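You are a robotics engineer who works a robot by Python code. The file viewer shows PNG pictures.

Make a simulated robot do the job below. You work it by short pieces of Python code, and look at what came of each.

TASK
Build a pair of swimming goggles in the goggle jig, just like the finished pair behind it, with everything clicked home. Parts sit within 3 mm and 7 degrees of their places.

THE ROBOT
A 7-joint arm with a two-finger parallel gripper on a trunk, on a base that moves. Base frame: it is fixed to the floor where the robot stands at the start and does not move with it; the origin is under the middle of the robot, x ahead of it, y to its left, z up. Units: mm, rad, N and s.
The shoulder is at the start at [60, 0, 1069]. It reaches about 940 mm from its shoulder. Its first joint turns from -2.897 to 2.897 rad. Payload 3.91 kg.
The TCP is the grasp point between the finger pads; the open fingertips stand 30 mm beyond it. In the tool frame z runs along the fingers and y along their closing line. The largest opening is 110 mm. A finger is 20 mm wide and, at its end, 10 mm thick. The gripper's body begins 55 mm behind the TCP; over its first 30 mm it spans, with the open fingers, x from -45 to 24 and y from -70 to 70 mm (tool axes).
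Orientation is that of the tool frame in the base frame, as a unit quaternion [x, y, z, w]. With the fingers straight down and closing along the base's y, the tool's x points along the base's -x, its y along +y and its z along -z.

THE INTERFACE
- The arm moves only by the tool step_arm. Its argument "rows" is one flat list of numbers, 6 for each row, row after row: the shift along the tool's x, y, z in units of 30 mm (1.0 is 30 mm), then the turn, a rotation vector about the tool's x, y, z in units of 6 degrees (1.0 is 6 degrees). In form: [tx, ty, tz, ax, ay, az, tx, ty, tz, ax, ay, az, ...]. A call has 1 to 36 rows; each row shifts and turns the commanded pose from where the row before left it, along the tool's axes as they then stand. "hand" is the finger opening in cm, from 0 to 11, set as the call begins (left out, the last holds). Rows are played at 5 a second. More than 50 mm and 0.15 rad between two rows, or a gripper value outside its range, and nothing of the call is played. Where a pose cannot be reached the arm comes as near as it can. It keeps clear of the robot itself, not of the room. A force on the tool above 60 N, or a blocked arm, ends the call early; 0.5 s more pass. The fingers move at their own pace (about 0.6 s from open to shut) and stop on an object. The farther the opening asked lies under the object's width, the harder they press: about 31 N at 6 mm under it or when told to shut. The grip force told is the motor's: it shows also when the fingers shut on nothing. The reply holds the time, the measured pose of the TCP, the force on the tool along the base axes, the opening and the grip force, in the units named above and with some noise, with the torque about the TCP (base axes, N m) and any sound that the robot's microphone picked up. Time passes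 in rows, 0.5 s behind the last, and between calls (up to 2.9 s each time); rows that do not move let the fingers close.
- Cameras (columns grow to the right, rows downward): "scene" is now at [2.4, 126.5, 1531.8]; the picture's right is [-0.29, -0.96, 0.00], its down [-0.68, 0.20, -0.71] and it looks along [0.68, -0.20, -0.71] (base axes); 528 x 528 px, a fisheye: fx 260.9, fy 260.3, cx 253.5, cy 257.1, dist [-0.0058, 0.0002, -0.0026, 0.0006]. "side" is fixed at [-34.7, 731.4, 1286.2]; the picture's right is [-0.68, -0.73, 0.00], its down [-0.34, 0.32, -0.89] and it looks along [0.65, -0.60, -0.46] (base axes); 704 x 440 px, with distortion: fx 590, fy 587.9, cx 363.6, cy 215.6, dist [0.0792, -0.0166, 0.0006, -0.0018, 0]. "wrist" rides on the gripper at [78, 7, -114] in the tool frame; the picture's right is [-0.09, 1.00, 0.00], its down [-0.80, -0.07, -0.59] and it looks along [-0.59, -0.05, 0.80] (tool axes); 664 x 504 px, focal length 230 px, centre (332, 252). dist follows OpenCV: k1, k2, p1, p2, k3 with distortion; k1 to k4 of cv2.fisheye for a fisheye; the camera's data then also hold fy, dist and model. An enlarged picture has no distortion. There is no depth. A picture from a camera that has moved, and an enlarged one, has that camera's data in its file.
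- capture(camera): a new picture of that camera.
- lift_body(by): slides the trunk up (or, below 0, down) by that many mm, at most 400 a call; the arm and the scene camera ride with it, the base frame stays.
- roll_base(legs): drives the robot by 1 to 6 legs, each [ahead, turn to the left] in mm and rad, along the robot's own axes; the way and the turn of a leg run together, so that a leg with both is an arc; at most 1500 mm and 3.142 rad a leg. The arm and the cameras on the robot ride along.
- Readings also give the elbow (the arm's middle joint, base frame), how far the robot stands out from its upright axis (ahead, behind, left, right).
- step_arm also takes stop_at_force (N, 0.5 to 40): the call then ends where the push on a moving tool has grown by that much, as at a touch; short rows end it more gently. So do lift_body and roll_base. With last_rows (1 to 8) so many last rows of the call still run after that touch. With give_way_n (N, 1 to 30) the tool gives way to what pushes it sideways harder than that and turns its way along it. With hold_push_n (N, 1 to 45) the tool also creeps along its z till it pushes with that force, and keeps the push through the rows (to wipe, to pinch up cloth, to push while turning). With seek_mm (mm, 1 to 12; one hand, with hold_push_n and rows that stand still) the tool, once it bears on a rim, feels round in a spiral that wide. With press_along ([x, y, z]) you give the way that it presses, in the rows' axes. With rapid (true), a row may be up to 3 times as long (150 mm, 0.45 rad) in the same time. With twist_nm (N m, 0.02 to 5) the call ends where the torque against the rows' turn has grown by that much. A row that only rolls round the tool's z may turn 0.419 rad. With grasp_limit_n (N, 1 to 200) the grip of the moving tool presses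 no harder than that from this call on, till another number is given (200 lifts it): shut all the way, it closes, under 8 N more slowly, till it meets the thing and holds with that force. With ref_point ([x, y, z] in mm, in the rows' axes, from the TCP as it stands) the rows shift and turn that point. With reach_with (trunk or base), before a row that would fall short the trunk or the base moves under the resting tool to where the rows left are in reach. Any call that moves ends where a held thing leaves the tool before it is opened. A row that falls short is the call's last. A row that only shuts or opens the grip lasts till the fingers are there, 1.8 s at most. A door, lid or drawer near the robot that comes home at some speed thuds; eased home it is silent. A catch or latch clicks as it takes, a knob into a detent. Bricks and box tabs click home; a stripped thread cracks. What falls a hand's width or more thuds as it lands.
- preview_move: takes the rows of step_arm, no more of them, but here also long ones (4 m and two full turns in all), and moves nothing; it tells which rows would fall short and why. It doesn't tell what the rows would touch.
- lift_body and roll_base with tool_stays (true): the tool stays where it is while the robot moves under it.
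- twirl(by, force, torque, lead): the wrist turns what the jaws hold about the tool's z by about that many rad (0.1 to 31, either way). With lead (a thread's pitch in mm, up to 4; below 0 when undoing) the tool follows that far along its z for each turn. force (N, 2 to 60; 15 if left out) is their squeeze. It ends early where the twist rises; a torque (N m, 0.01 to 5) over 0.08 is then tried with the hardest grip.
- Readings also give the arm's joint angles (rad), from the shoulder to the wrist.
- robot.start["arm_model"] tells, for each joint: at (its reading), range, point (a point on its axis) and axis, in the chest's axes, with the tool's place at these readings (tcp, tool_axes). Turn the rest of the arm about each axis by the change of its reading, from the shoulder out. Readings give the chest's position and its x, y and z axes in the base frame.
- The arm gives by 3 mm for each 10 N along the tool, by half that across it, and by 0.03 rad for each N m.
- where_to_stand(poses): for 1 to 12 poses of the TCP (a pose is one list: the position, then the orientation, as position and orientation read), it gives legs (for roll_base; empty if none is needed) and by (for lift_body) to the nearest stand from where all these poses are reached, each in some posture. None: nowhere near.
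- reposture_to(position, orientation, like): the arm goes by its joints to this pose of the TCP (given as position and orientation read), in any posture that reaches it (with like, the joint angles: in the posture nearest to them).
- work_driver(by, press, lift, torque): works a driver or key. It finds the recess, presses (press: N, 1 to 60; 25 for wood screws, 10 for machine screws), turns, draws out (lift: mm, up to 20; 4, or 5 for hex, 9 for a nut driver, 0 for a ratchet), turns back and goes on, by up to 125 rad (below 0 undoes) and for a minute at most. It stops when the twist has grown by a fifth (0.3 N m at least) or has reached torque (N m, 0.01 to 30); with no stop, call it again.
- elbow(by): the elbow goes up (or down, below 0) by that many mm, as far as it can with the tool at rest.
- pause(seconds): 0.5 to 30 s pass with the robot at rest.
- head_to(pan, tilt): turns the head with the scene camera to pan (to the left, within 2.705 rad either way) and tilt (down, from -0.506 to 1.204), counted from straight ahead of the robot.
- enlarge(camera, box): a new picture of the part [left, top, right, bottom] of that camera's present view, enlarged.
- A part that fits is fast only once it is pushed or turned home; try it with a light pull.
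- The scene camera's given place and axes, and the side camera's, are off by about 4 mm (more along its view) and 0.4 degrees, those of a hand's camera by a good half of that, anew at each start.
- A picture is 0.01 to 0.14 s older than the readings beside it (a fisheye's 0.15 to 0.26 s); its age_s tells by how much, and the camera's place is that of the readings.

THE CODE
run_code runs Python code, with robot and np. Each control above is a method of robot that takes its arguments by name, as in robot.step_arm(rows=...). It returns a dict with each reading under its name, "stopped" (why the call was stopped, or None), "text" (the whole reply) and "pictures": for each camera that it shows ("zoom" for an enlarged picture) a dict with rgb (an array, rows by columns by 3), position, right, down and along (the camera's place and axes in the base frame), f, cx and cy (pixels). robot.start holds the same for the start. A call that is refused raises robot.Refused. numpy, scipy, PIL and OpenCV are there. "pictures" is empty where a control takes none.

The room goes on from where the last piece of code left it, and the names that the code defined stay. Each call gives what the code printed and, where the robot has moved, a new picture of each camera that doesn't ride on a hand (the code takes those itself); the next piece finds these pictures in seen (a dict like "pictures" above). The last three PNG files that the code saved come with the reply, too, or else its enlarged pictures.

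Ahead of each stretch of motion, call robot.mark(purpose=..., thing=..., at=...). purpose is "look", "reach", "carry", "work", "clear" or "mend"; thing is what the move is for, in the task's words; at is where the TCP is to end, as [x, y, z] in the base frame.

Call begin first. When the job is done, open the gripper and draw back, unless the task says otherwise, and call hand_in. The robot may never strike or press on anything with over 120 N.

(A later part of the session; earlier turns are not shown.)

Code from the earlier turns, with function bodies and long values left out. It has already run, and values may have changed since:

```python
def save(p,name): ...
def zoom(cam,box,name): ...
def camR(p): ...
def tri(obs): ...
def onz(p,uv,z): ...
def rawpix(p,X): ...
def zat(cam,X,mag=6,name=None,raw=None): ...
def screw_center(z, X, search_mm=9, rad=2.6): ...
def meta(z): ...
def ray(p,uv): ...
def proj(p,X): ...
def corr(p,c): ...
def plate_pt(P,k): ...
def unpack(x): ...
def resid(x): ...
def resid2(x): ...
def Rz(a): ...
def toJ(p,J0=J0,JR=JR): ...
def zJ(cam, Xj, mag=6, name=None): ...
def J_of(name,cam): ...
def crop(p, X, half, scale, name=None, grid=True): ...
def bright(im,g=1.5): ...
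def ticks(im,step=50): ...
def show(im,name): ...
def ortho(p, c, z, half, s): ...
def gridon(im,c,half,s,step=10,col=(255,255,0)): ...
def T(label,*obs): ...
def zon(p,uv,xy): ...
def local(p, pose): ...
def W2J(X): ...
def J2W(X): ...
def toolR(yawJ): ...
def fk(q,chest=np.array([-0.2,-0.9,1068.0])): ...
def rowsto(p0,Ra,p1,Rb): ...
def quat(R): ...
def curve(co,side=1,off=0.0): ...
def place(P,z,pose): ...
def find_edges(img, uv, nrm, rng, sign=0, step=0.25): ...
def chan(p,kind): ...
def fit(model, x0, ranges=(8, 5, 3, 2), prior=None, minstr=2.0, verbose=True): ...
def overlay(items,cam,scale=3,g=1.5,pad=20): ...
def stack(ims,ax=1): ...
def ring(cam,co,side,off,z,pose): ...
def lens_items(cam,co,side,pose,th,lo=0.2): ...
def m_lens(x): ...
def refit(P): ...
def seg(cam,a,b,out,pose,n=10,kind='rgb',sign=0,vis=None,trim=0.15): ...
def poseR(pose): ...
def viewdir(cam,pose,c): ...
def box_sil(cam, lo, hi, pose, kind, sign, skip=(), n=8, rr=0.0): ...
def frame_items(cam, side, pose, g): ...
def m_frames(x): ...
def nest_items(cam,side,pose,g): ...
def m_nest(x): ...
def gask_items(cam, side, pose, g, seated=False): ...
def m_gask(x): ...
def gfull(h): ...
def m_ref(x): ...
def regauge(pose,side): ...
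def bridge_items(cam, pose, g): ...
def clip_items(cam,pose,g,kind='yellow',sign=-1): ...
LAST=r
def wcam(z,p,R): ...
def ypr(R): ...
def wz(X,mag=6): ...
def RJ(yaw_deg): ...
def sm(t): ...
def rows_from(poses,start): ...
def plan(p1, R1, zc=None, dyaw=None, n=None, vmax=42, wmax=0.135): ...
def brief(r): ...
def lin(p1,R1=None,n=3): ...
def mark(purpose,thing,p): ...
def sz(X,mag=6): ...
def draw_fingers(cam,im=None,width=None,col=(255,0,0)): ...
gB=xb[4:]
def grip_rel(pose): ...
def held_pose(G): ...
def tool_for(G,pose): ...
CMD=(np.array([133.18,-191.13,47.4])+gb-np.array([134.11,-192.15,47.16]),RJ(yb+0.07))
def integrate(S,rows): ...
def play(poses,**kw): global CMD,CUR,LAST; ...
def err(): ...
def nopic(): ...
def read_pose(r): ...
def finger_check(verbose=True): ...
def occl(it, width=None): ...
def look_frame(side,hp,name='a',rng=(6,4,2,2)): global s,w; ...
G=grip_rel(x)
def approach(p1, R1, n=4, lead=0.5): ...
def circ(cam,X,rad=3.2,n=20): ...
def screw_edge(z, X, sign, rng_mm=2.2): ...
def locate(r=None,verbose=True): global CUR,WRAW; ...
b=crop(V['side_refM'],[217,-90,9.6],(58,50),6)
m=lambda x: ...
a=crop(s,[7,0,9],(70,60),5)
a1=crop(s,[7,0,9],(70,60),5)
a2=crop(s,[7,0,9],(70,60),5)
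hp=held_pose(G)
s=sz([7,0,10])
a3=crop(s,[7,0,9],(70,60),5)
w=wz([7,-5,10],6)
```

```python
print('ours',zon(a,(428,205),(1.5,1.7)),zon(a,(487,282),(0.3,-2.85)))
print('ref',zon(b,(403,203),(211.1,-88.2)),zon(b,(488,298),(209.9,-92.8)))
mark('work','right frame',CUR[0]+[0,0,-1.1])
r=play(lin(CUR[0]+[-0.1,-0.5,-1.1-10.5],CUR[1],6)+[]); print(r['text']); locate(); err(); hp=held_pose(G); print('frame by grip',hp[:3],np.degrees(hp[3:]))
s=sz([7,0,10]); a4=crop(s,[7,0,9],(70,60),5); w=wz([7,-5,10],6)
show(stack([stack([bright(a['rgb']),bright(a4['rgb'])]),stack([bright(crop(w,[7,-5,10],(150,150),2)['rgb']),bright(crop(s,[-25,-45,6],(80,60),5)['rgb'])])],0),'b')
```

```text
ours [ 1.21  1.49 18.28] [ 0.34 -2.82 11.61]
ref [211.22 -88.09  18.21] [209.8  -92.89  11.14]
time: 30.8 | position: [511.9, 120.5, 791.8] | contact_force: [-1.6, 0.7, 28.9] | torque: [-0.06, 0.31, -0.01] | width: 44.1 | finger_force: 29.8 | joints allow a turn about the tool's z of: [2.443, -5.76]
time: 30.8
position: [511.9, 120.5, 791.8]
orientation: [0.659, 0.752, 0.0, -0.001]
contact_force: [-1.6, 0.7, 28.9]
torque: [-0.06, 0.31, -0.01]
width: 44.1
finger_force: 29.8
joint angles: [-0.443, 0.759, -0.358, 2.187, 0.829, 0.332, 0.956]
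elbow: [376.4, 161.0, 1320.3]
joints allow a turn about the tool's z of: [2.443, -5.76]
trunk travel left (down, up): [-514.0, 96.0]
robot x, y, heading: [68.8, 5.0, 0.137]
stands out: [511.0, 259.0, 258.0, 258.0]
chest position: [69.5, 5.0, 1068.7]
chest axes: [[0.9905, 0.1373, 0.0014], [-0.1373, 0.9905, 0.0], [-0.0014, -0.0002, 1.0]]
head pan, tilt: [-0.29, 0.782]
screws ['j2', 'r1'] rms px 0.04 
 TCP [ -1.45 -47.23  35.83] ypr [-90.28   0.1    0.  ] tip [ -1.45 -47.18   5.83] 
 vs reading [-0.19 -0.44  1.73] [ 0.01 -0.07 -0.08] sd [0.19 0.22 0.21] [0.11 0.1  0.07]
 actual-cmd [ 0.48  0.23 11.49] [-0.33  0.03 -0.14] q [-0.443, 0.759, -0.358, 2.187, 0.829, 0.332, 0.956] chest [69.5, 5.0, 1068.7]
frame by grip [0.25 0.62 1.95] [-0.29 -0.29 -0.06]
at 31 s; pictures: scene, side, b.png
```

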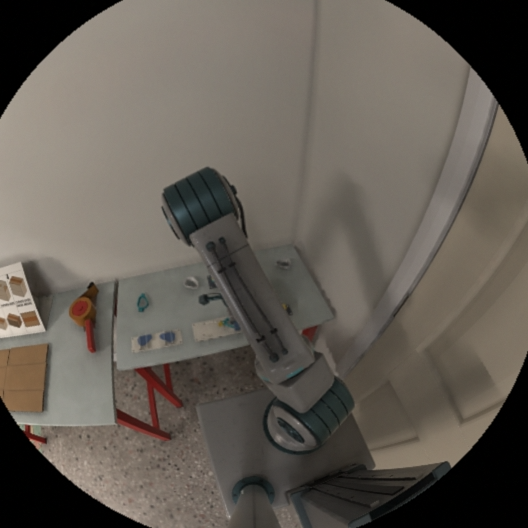

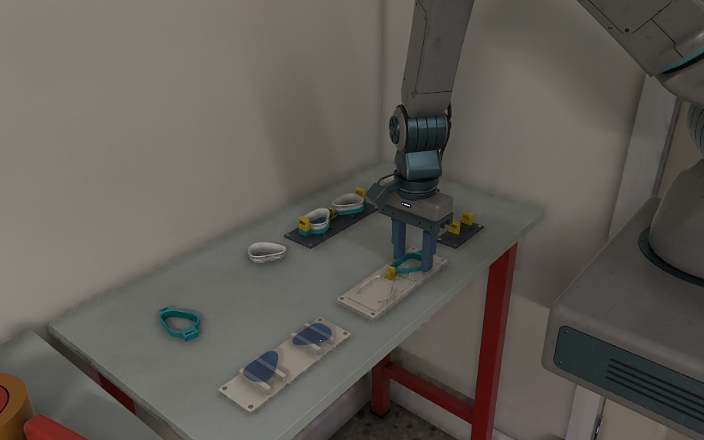

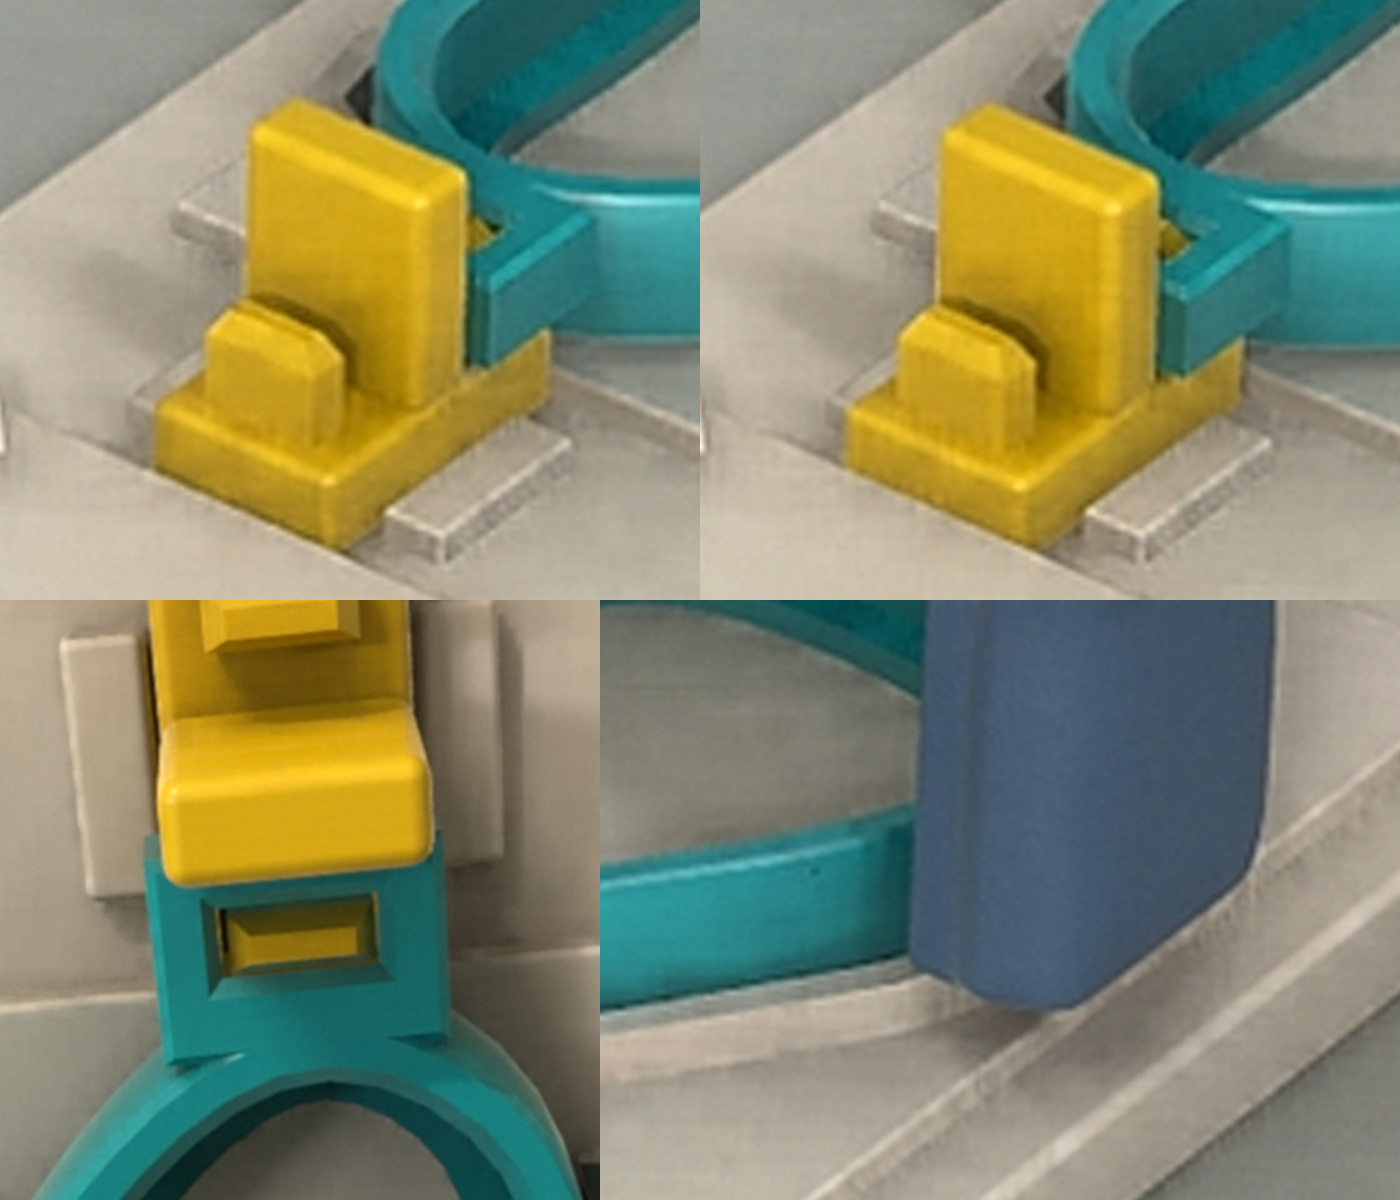

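```python
mark('work','right frame',CUR[0]+[0,0,1.3])
r=play(lin(CUR[0]+[-0.1,0.2,11.7],CUR[1],5)); locate(); err(); hp=held_pose(G); print('frame by grip',hp[:3],np.degrees(hp[3:]))
s=sz([7,0,10]); a5=crop(s,[7,0,9],(70,60),5); w5=wz([7,-5,10],6)
show(stack([stack([bright(a4['rgb']),bright(a5['rgb'])]),stack([bright(crop(w,[7,-5,10],(150,150),2)['rgb']),bright(crop(w5,[7,-5,11],(150,150),2)['rgb'])])],0),'b')
```

```text
time: 32.3 | position: [511.8, 119.7, 794.8] | contact_force: [0.0, 0.7, 0.8] | torque: [0.03, -0.04, 0.0] | width: 44.1 | finger_force: 30.1 | joints allow a turn about the tool's z of: [2.443, -5.76]
screws ['j2', 'r1'] rms px 0.04 
 TCP [ -2.13 -47.1   37.77] ypr [-90.23   0.03   0.12] tip [ -2.2  -47.08   7.77] 
 vs reading [-0.66  0.47  0.67] [ 0.02 -0.04 -0.03] sd [0.18 0.21 0.2 ] [0.11 0.1  0.06]
 actual-cmd [-0.13  0.16  1.73] [-0.28 -0.03 -0.02] q [-0.45, 0.752, -0.363, 2.194, 0.824, 0.333, 0.96] chest [71.5, 5.3, 1069.0]
frame by grip [-0.56  0.71  3.83] [-0.24 -0.36  0.06]
at 32 s; pictures: scene, side, b.png
```

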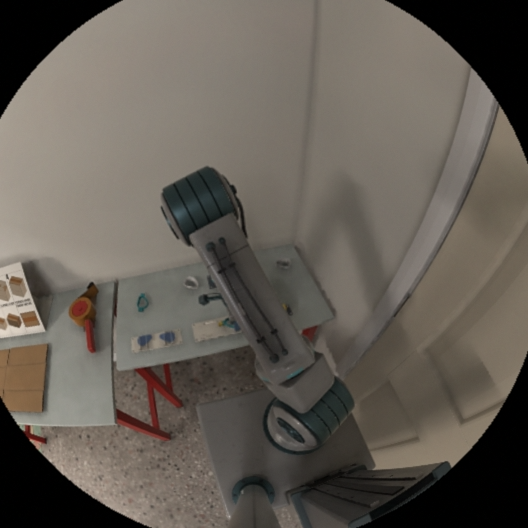

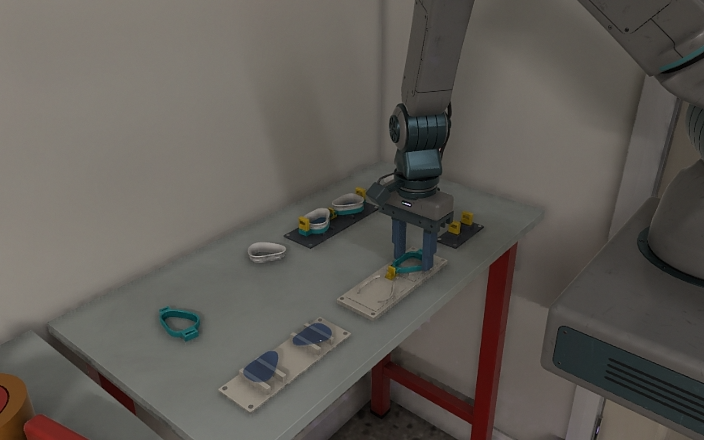

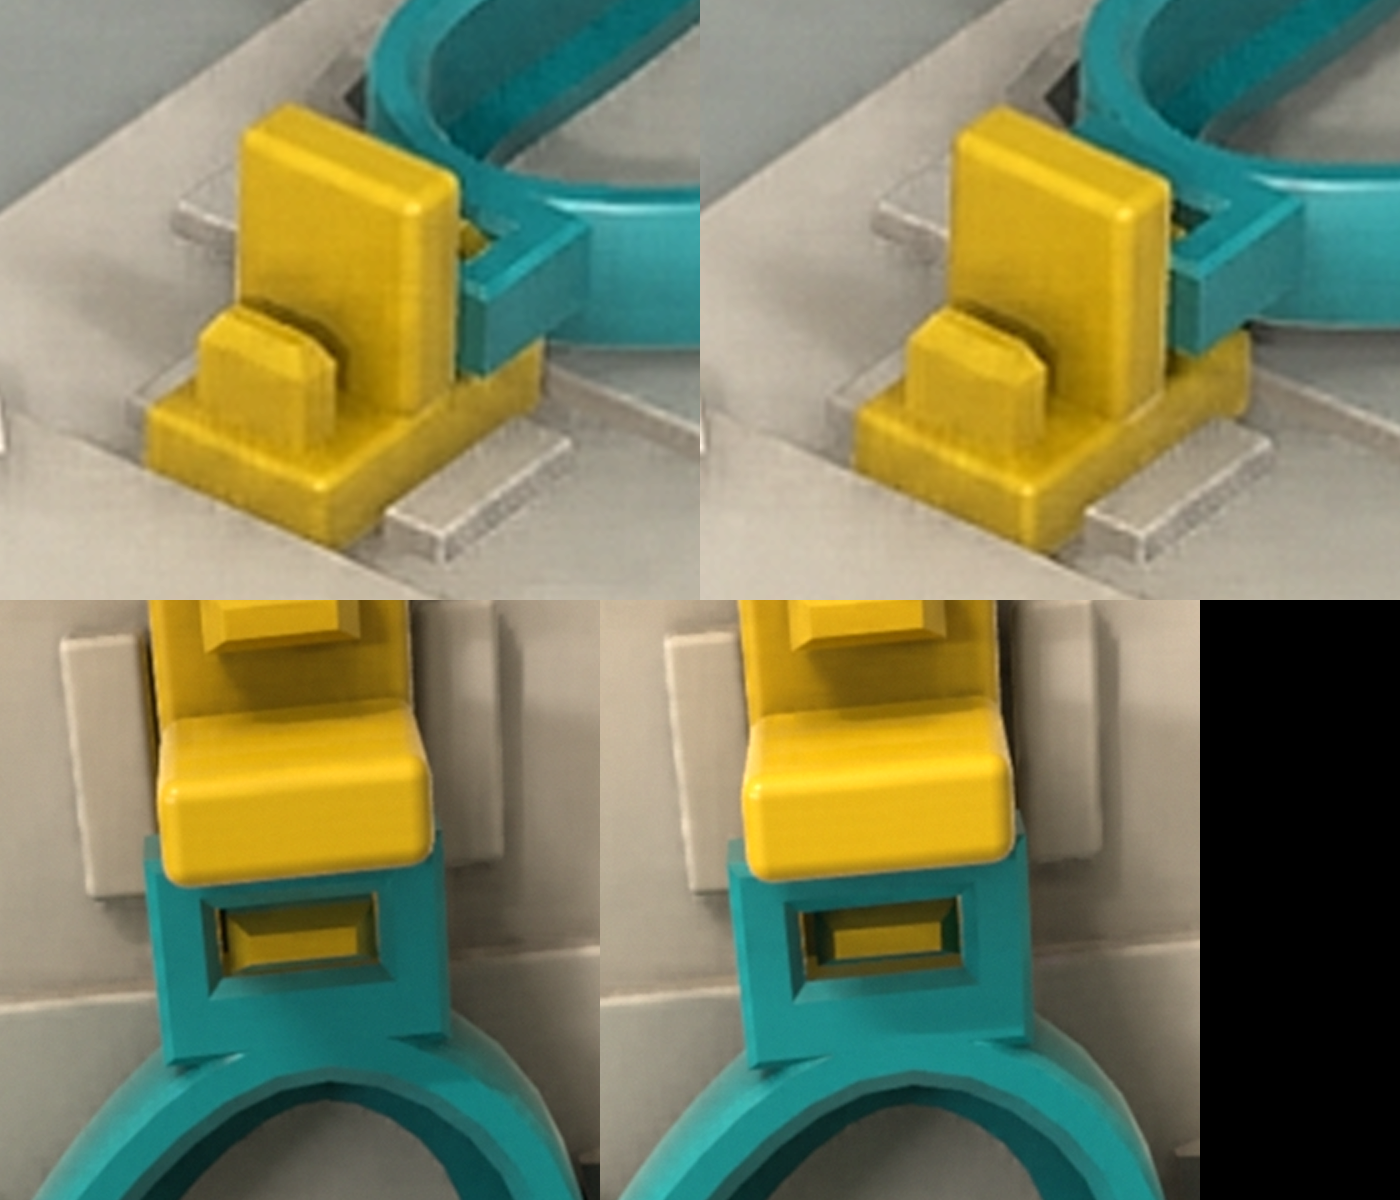

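```python
mark('mend','right frame',CUR[0]+[0.5,-0.7,-0.3])
play(lin(CUR[0]+[0.4,-0.9,-1.8],CUR[1],2))
play([CUR],hand=5.0)
play(lin(CUR[0]+[0,0,1.8],CUR[1],2)); locate(); err()
x=look_frame(-1,np.r_[0,0,2.2,0,0,0])
s=sz([7,0,10]); a6=crop(s,[7,0,9],(70,60),5)
show(stack([bright(a4['rgb']),bright(a6['rgb'])]),'b')
```

```text
time: 32.9 | position: [511.7, 118.9, 794.3] | contact_force: [0.5, 0.5, 3.2] | torque: [0.0, 0.05, -0.01] | width: 44.1 | finger_force: 30.3 | joints allow a turn about the tool's z of: [2.443, -5.76]
time: 33.5 | position: [511.7, 119.0, 793.0] | contact_force: [0.6, 0.1, 2.0] | mean force: [0.86, 0.32, 1.68] | torque: [0.01, -0.03, 0.01] | width: 50.1 | finger_force: 0.1 | joints allow a turn about the tool's z of: [2.443, -5.76]
time: 34.1 | position: [512.1, 119.3, 795.3] | contact_force: [-0.7, -0.8, 1.1] | torque: [-0.02, 0.0, 0.01] | width: 50.6 | finger_force: 0.0 | joints allow a turn about the tool's z of: [2.443, -5.76]
screws ['j2', 'r1'] rms px 0.03 
 TCP [ -2.05 -47.33  36.81] ypr [-89.74  -0.07  -0.06] tip [ -2.01 -47.36   6.81] 
 vs reading [-0.82  0.68 -0.79] [ 0.01  0.02 -0.03] sd [0.18 0.21 0.2 ] [0.11 0.1  0.06]
 actual-cmd [-0.45  0.83  0.77] [ 0.21 -0.14 -0.2 ] q [-0.445, 0.752, -0.358, 2.192, 0.824, 0.332, 0.951] chest [71.3, 5.3, 1069.0]
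  n 518 med 0.28 inl 0.76
frame [-0.8   0.32  3.03] [0.66 0.55 0.57] slot [ 6.25 -6.63  6.9 ] big tab [  0.11 -79.07   2.28]
at 34 s; pictures: scene, side, a.png, b.png
```

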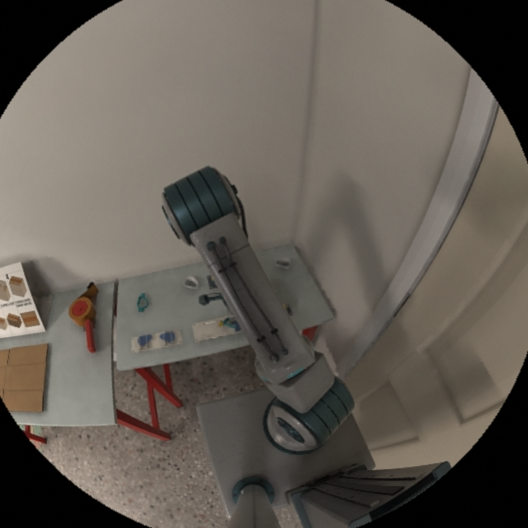

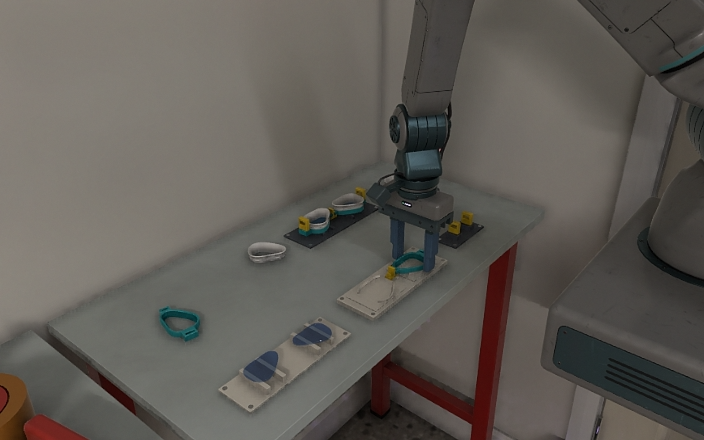

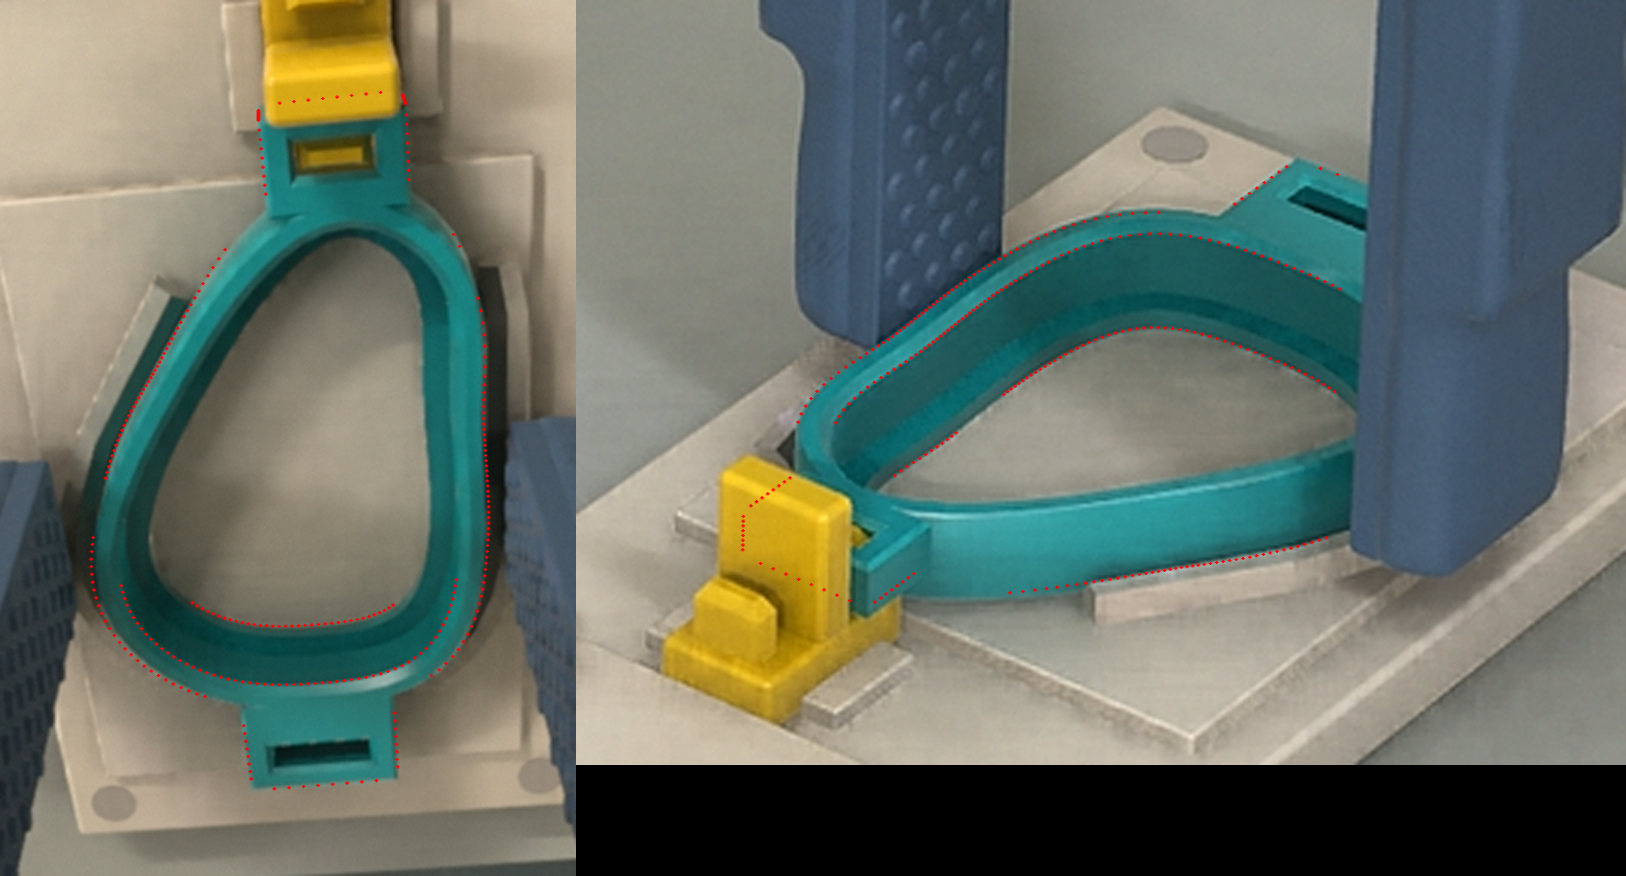

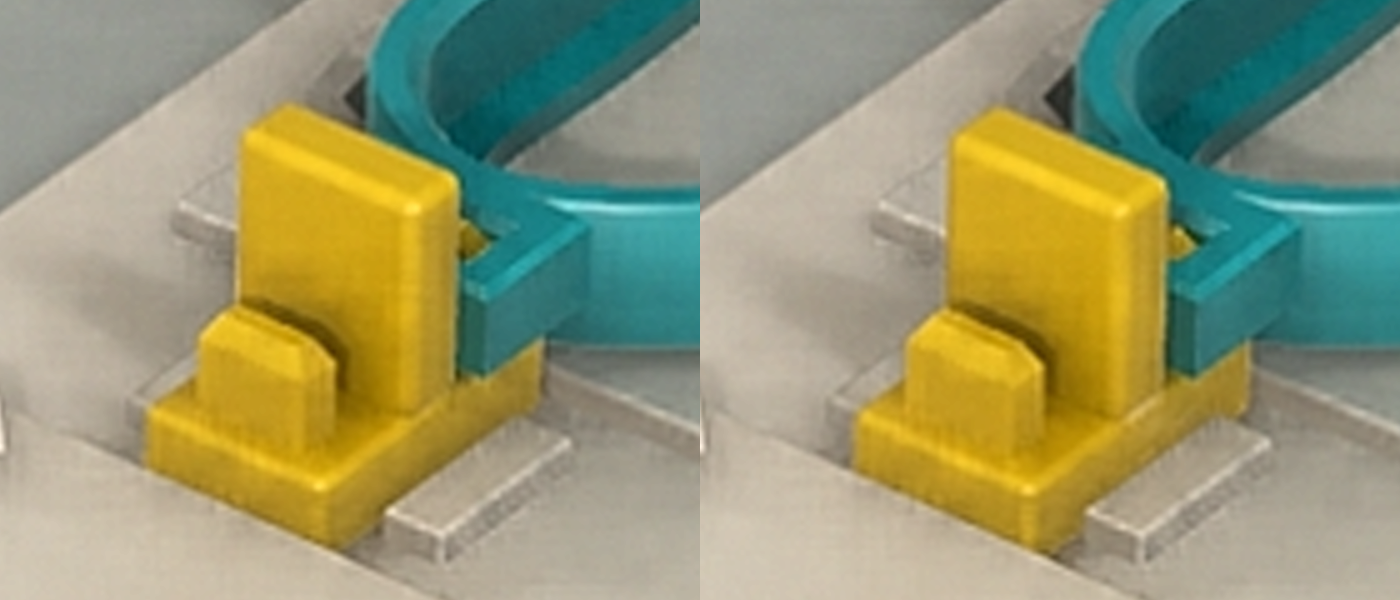

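```python
mark('mend','right frame',CUR[0]+[0.7,-0.2,1.5])
play(lin(CUR[0]+[0.7,-0.2,1.4],RJ(-90),2))
play([CUR,CUR],hand=3.6); locate(); err()
mark('work','right frame',CUR[0]+[0,0,-0.5])
r=play(lin(CUR[0]+[0,0,-7.5],CUR[1],5)); locate(); err()
x=look_frame(-1,np.r_[0,0,2.2,0,0,0])
s=sz([7,0,10]); a7=crop(s,[7,0,9],(70,60),5)
show(stack([bright(a6['rgb']),bright(a7['rgb'])]),'b')
```

```text
time: 34.8 | position: [511.9, 118.5, 795.4] | contact_force: [-0.2, -0.5, -0.2] | torque: [0.0, 0.01, 0.04] | width: 50.6 | finger_force: 0.0 | joints allow a turn about the tool's z of: [2.443, -5.76]
time: 35.7 | position: [512.8, 117.2, 796.0] | contact_force: [0.3, -0.1, -0.3] | mean force: [0.02, 0.12, -0.01] | torque: [0.01, 0.0, -0.04] | width: 44.2 | finger_force: 30.6 | joints allow a turn about the tool's z of: [2.443, -5.76]
screws ['j2', 'r1'] rms px 0.02 
 TCP [ -1.18 -49.1   38.  ] ypr [-90.3    0.41  -0.08] tip [ -1.14 -48.89   8.  ] 
 vs reading [-0.36  1.08 -0.31] [0.01 0.03 0.06] sd [0.18 0.21 0.2 ] [0.11 0.1  0.06]
 actual-cmd [-0.29 -0.74  0.56] [-0.09  0.27 -0.29] q [-0.429, 0.749, -0.351, 2.194, 0.829, 0.332, 0.944] chest [71.4, 5.3, 1069.0]
time: 36.7 | position: [512.9, 117.6, 795.8] | contact_force: [-1.3, -1.6, 17.0] | torque: [-0.04, 0.07, 0.0] | width: 44.2 | finger_force: 31.1 | joints allow a turn about the tool's z of: [2.443, -5.76]
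screws ['j2', 'r1'] rms px 0.04 
 TCP [ -1.02 -48.76  37.76] ypr [-90.4    0.12   0.05] tip [ -1.04 -48.7    7.76] 
 vs reading [-0.35  1.04 -0.35] [ 0.03 -0.03 -0.04] sd [0.18 0.21 0.19] [0.11 0.1  0.06]
 actual-cmd [-0.09 -0.36  7.82] [-0.19 -0.02 -0.15] q [-0.44, 0.754, -0.36, 2.189, 0.826, 0.337, 0.955] chest [70.1, 5.6, 1068.6]
  n 453 med 0.26 inl 0.77
frame [-0.63 -0.33  2.44] [1.1  0.15 0.26] slot [ 6.45 -7.21  6.39] big tab [  0.89 -79.71   2.23]
at 37 s; pictures: scene, side, a.png, b.png
```

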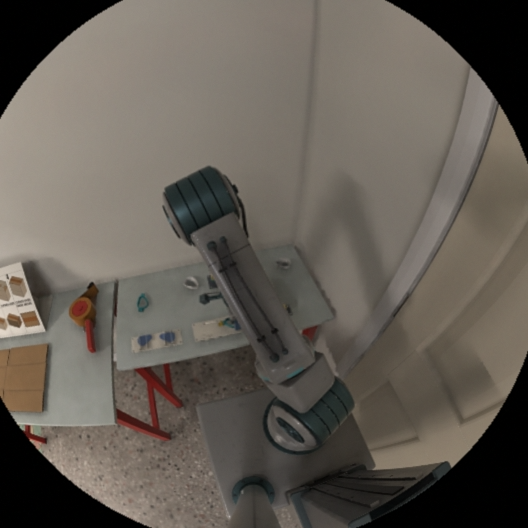

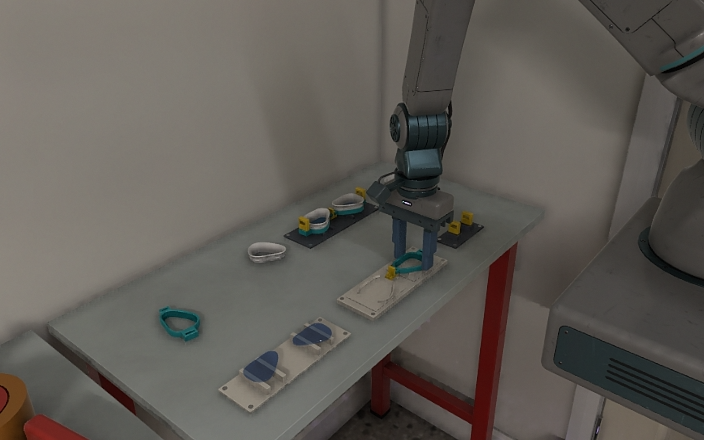

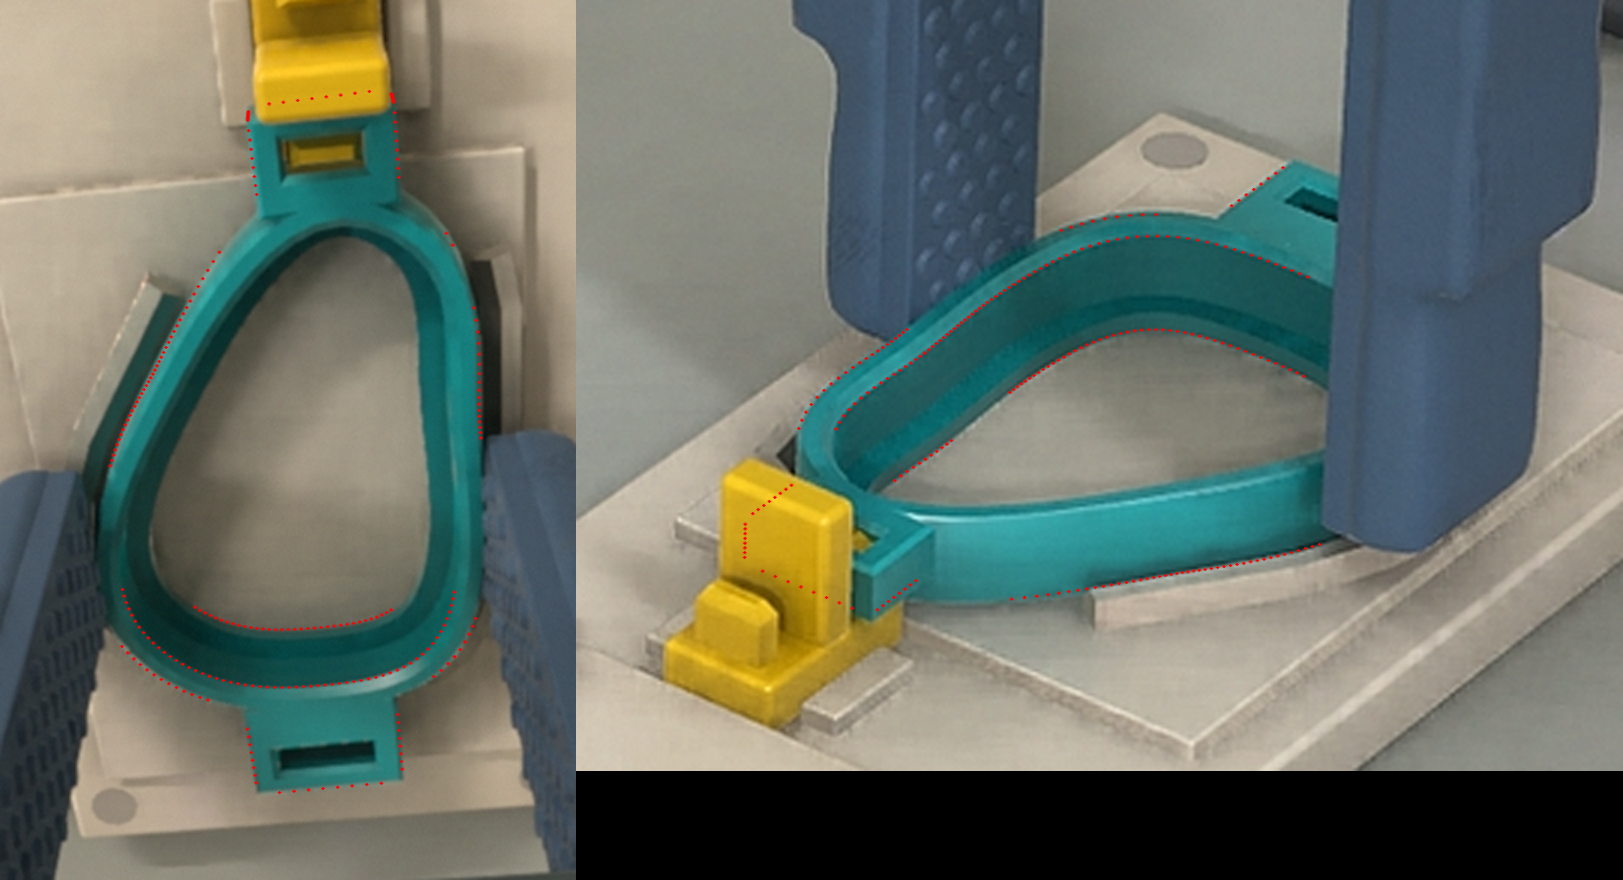

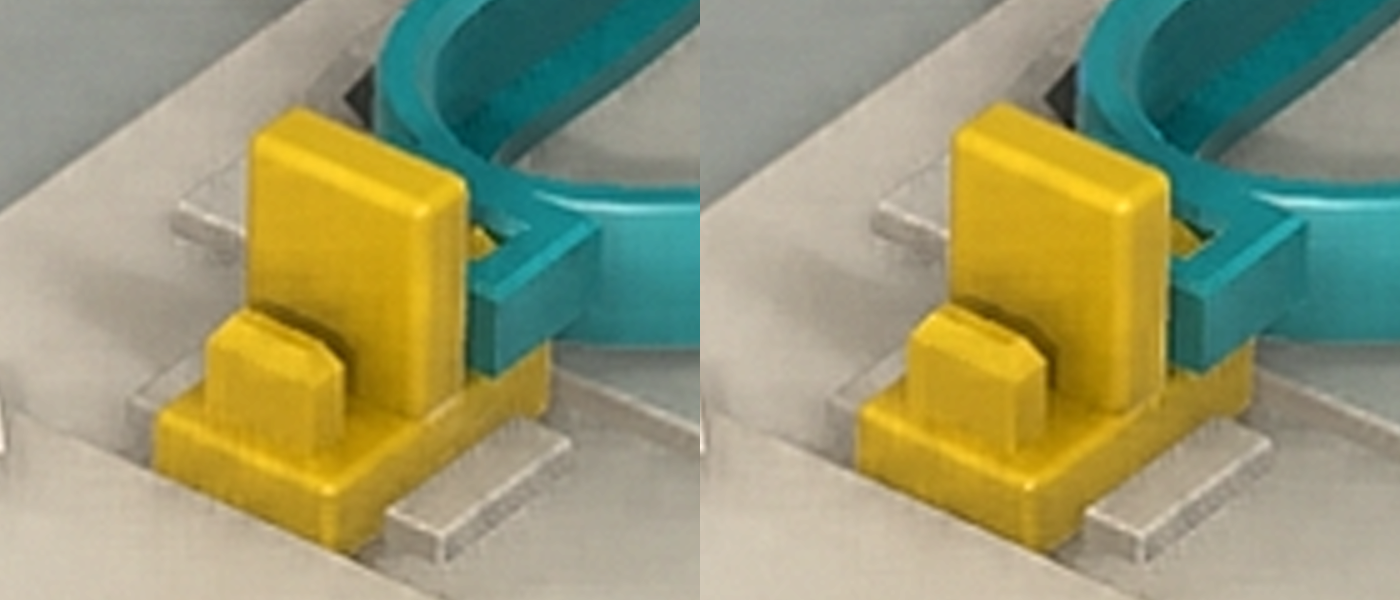

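```python
mark('work','right frame',CUR[0])
r=play(lin(CUR[0]+[0,0,-5],CUR[1],3)+[]); locate(); err()
s=sz([7,0,10]); a8=crop(s,[7,0,9],(70,60),5); w=wz([7,-5,10],6)
mark('work','right frame',CUR[0]+[0,0,1.3])
up=(CUR[0]-CMD[0])[2]-1.3+1.3
r=play(lin(CUR[0]+[0,0.2,up],CUR[1],5)); locate(); err()
s=sz([7,0,10]); a9=crop(s,[7,0,9],(70,60),5); w5=wz([7,-5,10],6)
show(stack([stack([bright(a8['rgb']),bright(a9['rgb'])]),stack([bright(crop(w,[7,-5,10],(150,150),2)['rgb']),bright(crop(w5,[7,-5,11],(150,150),2)['rgb'])])],0),'b')
```

```text
time: 37.5 | position: [512.8, 118.2, 792.6] | contact_force: [-4.4, -1.5, 25.8] | torque: [-0.07, -0.24, -0.2] | width: 44.5 | finger_force: 30.8 | joints allow a turn about the tool's z of: [2.443, -5.76]
screws ['j2', 'r1'] rms px 0.03 
 TCP [ -0.98 -48.63  36.11] ypr [-90.74   0.17  -0.04] tip [ -0.96 -48.54   6.11] 
 vs reading [-0.3   0.57  1.21] [ 0.01 -0.03  0.03] sd [0.18 0.21 0.19] [0.11 0.1  0.06]
 actual-cmd [-0.04 -0.23 11.17] [-0.53  0.04 -0.24] q [-0.44, 0.759, -0.358, 2.185, 0.829, 0.333, 0.958] chest [70.0, 5.5, 1068.4]
time: 38.8 | position: [513.4, 118.1, 795.3] | contact_force: [-0.2, 0.7, -0.7] | torque: [0.03, 0.01, 0.03] | width: 44.3 | finger_force: 30.7 | joints allow a turn about the tool's z of: [2.443, -5.76]
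screws ['j2', 'r1'] rms px 0.03 
 TCP [ -0.81 -47.95  37.92] ypr [-90.32   0.18  -0.01] tip [ -0.81 -47.86   7.92] 
 vs reading [-0.71  1.43  0.31] [ 0.02 -0.    0.04] sd [0.18 0.21 0.19] [0.11 0.1  0.06]
 actual-cmd [0.09 0.24 1.8 ] [-0.11  0.04 -0.22] q [-0.44, 0.75, -0.358, 2.19, 0.826, 0.337, 0.955] chest [71.4, 3.7, 1068.7]
at 39 s; pictures: scene, side, b.png
```

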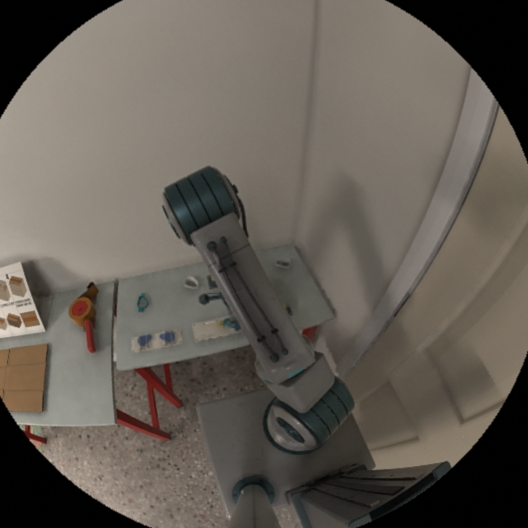

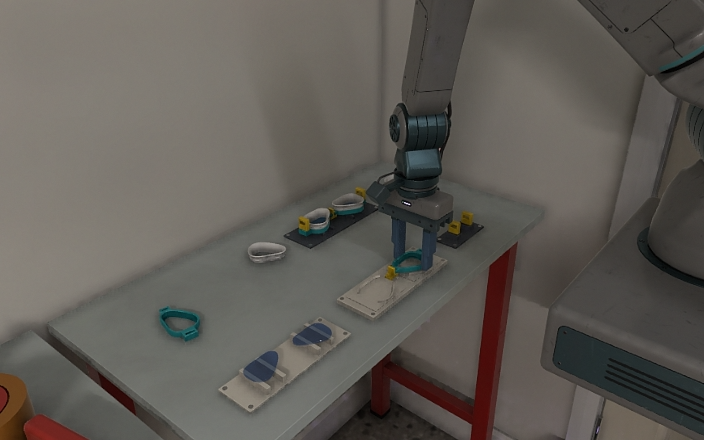

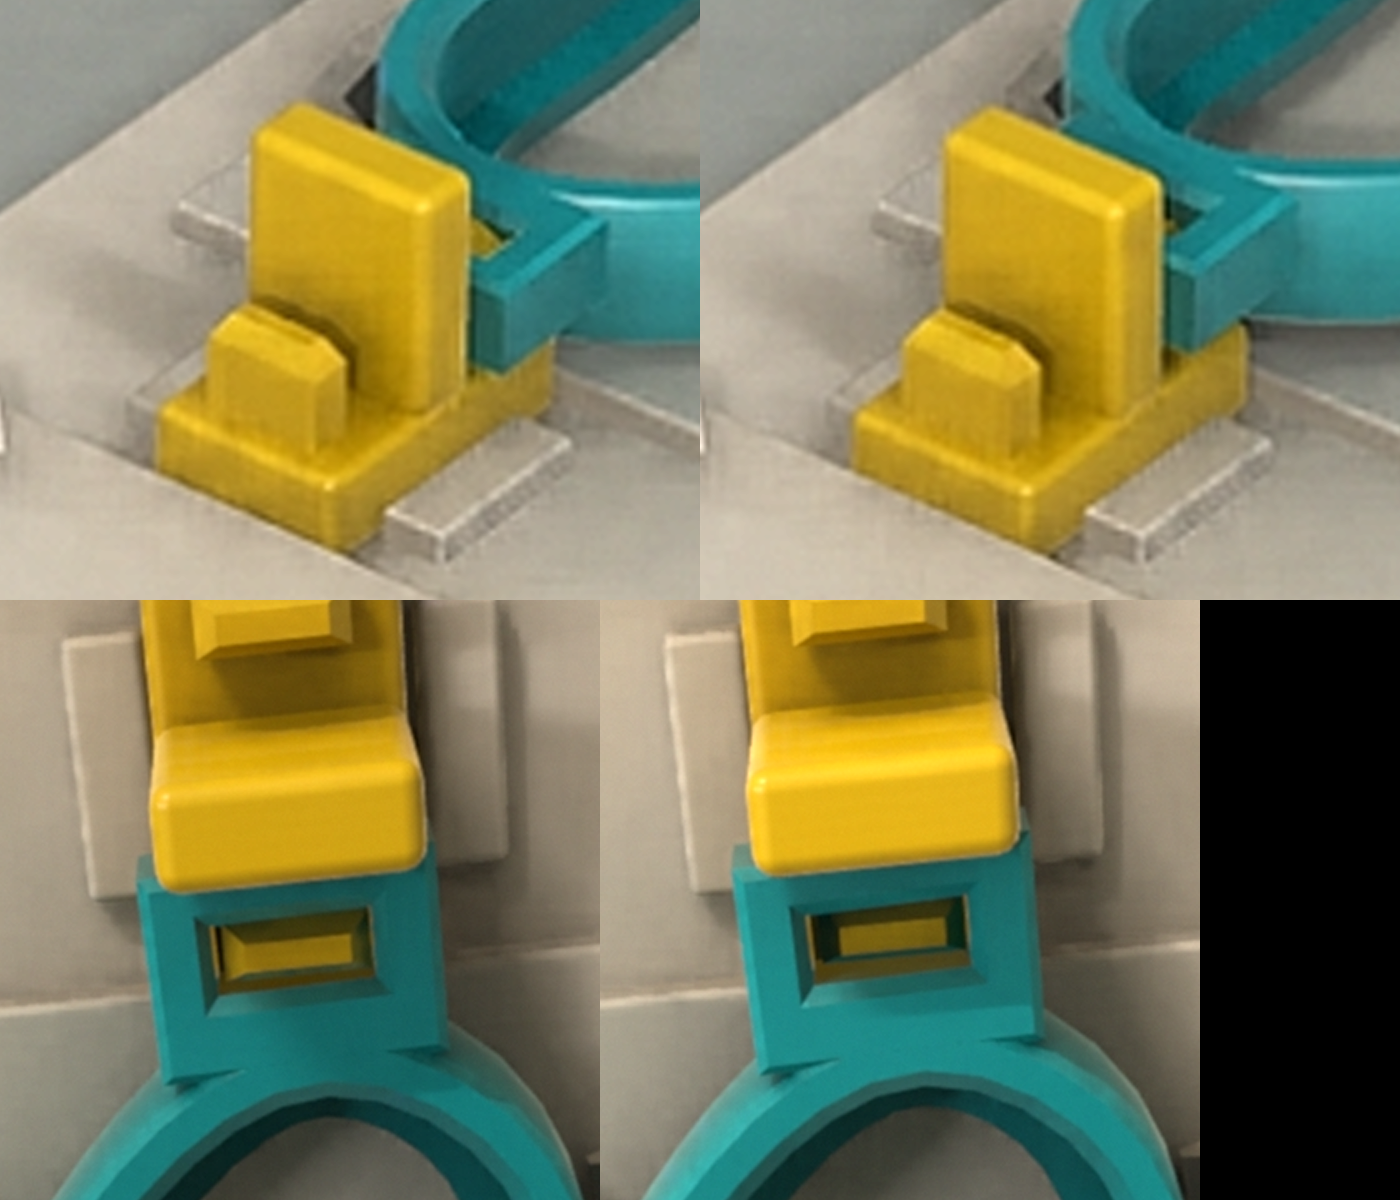

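```python
mark('mend','right frame',CUR[0]+[0,0,14])
r=play(lin(CUR[0]+[0,0,4],CUR[1],3)); locate(); err()
s=sz([7,0,10]); a9=crop(s,[7,0,9],(70,60),5)
m=lambda x:bridge_items(s,np.r_[x[0],x[1],0.2,x[2]],gB); xb_=fit(m,[6.9,0,0],(5,3,2),minstr=4); print(xb_)
if np.hypot(xb_[0]-6.9,xb_[1])<1.3:
    r=play(lin(CUR[0]+[0,0,10],CUR[1],3)); locate(); err()
x=look_frame(-1,np.r_[0,0.3,CUR[0][2]-33.8,0.015,0,0],rng=(10,6,4,2,2))
wb=wz([7,0,10],6); sb=sz([7,0,10])
m=lambda x:bridge_items(wb,x,gB)+bridge_items(sb,x,gB); xB=fit(m,[6.9,0,0.2,0],(6,3,2),minstr=4); print('bridge',xB,np.degrees(xB[3]))
show(stack([bright(a9['rgb']),bright(crop(sb,[7,0,9],(70,60),5)['rgb'])]),'b')
```

```text
time: 39.6 | position: [513.3, 119.1, 799.4] | contact_force: [-0.5, -0.3, 0.1] | torque: [-0.03, -0.02, -0.01] | width: 44.3 | finger_force: 30.9 | joints allow a turn about the tool's z of: [2.443, -5.76]
screws ['j2', 'r1'] rms px 0.05 
 TCP [ -0.71 -47.95  41.41] ypr [-90.29   0.19  -0.04] tip [ -0.69 -47.85  11.41] 
 vs reading [-0.64  0.42 -0.29] [ 0.02 -0.03 -0.09] sd [0.19 0.22 0.2 ] [0.11 0.1  0.06]
 actual-cmd [0.18 0.24 1.3 ] [-0.08  0.05 -0.24] q [-0.449, 0.744, -0.368, 2.192, 0.819, 0.346, 0.962] chest [71.4, 3.7, 1068.8]
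  n 56 med 0.45 inl 0.68
[6.52 0.57 0.  ]
time: 40.5 | position: [513.7, 118.7, 808.6] | contact_force: [-0.2, -0.5, -0.5] | torque: [-0.02, -0.04, 0.0] | width: 44.3 | finger_force: 30.5 | joints allow a turn about the tool's z of: [2.443, -5.76]
screws ['j2', 'r1'] rms px 0.03 
 TCP [ -0.44 -47.74  51.29] ypr [-90.38   0.19  -0.04] tip [ -0.42 -47.64  21.29] 
 vs reading [-0.72  1.08  0.38] [ 0.03 -0.03 -0.02] sd [0.19 0.22 0.19] [0.11 0.1  0.06]
 actual-cmd [0.4  0.44 1.18] [-0.17  0.06 -0.24] q [-0.471, 0.721, -0.396, 2.196, 0.799, 0.368, 0.983] chest [71.4, 3.7, 1068.8]
  n 470 med 0.38 inl 0.75
frame [-0.29  0.74 17.66] [ 1.47  0.02 -0.07] slot [ 6.81 -6.08 21.66] big tab [  1.74 -78.63  17.62]
  n 114 med 0.61 inl 0.54
bridge [ 6.42  0.09 -0.   -0.01] -0.3694383509649382
at 41 s; pictures: scene, side, a.png, b.png
```

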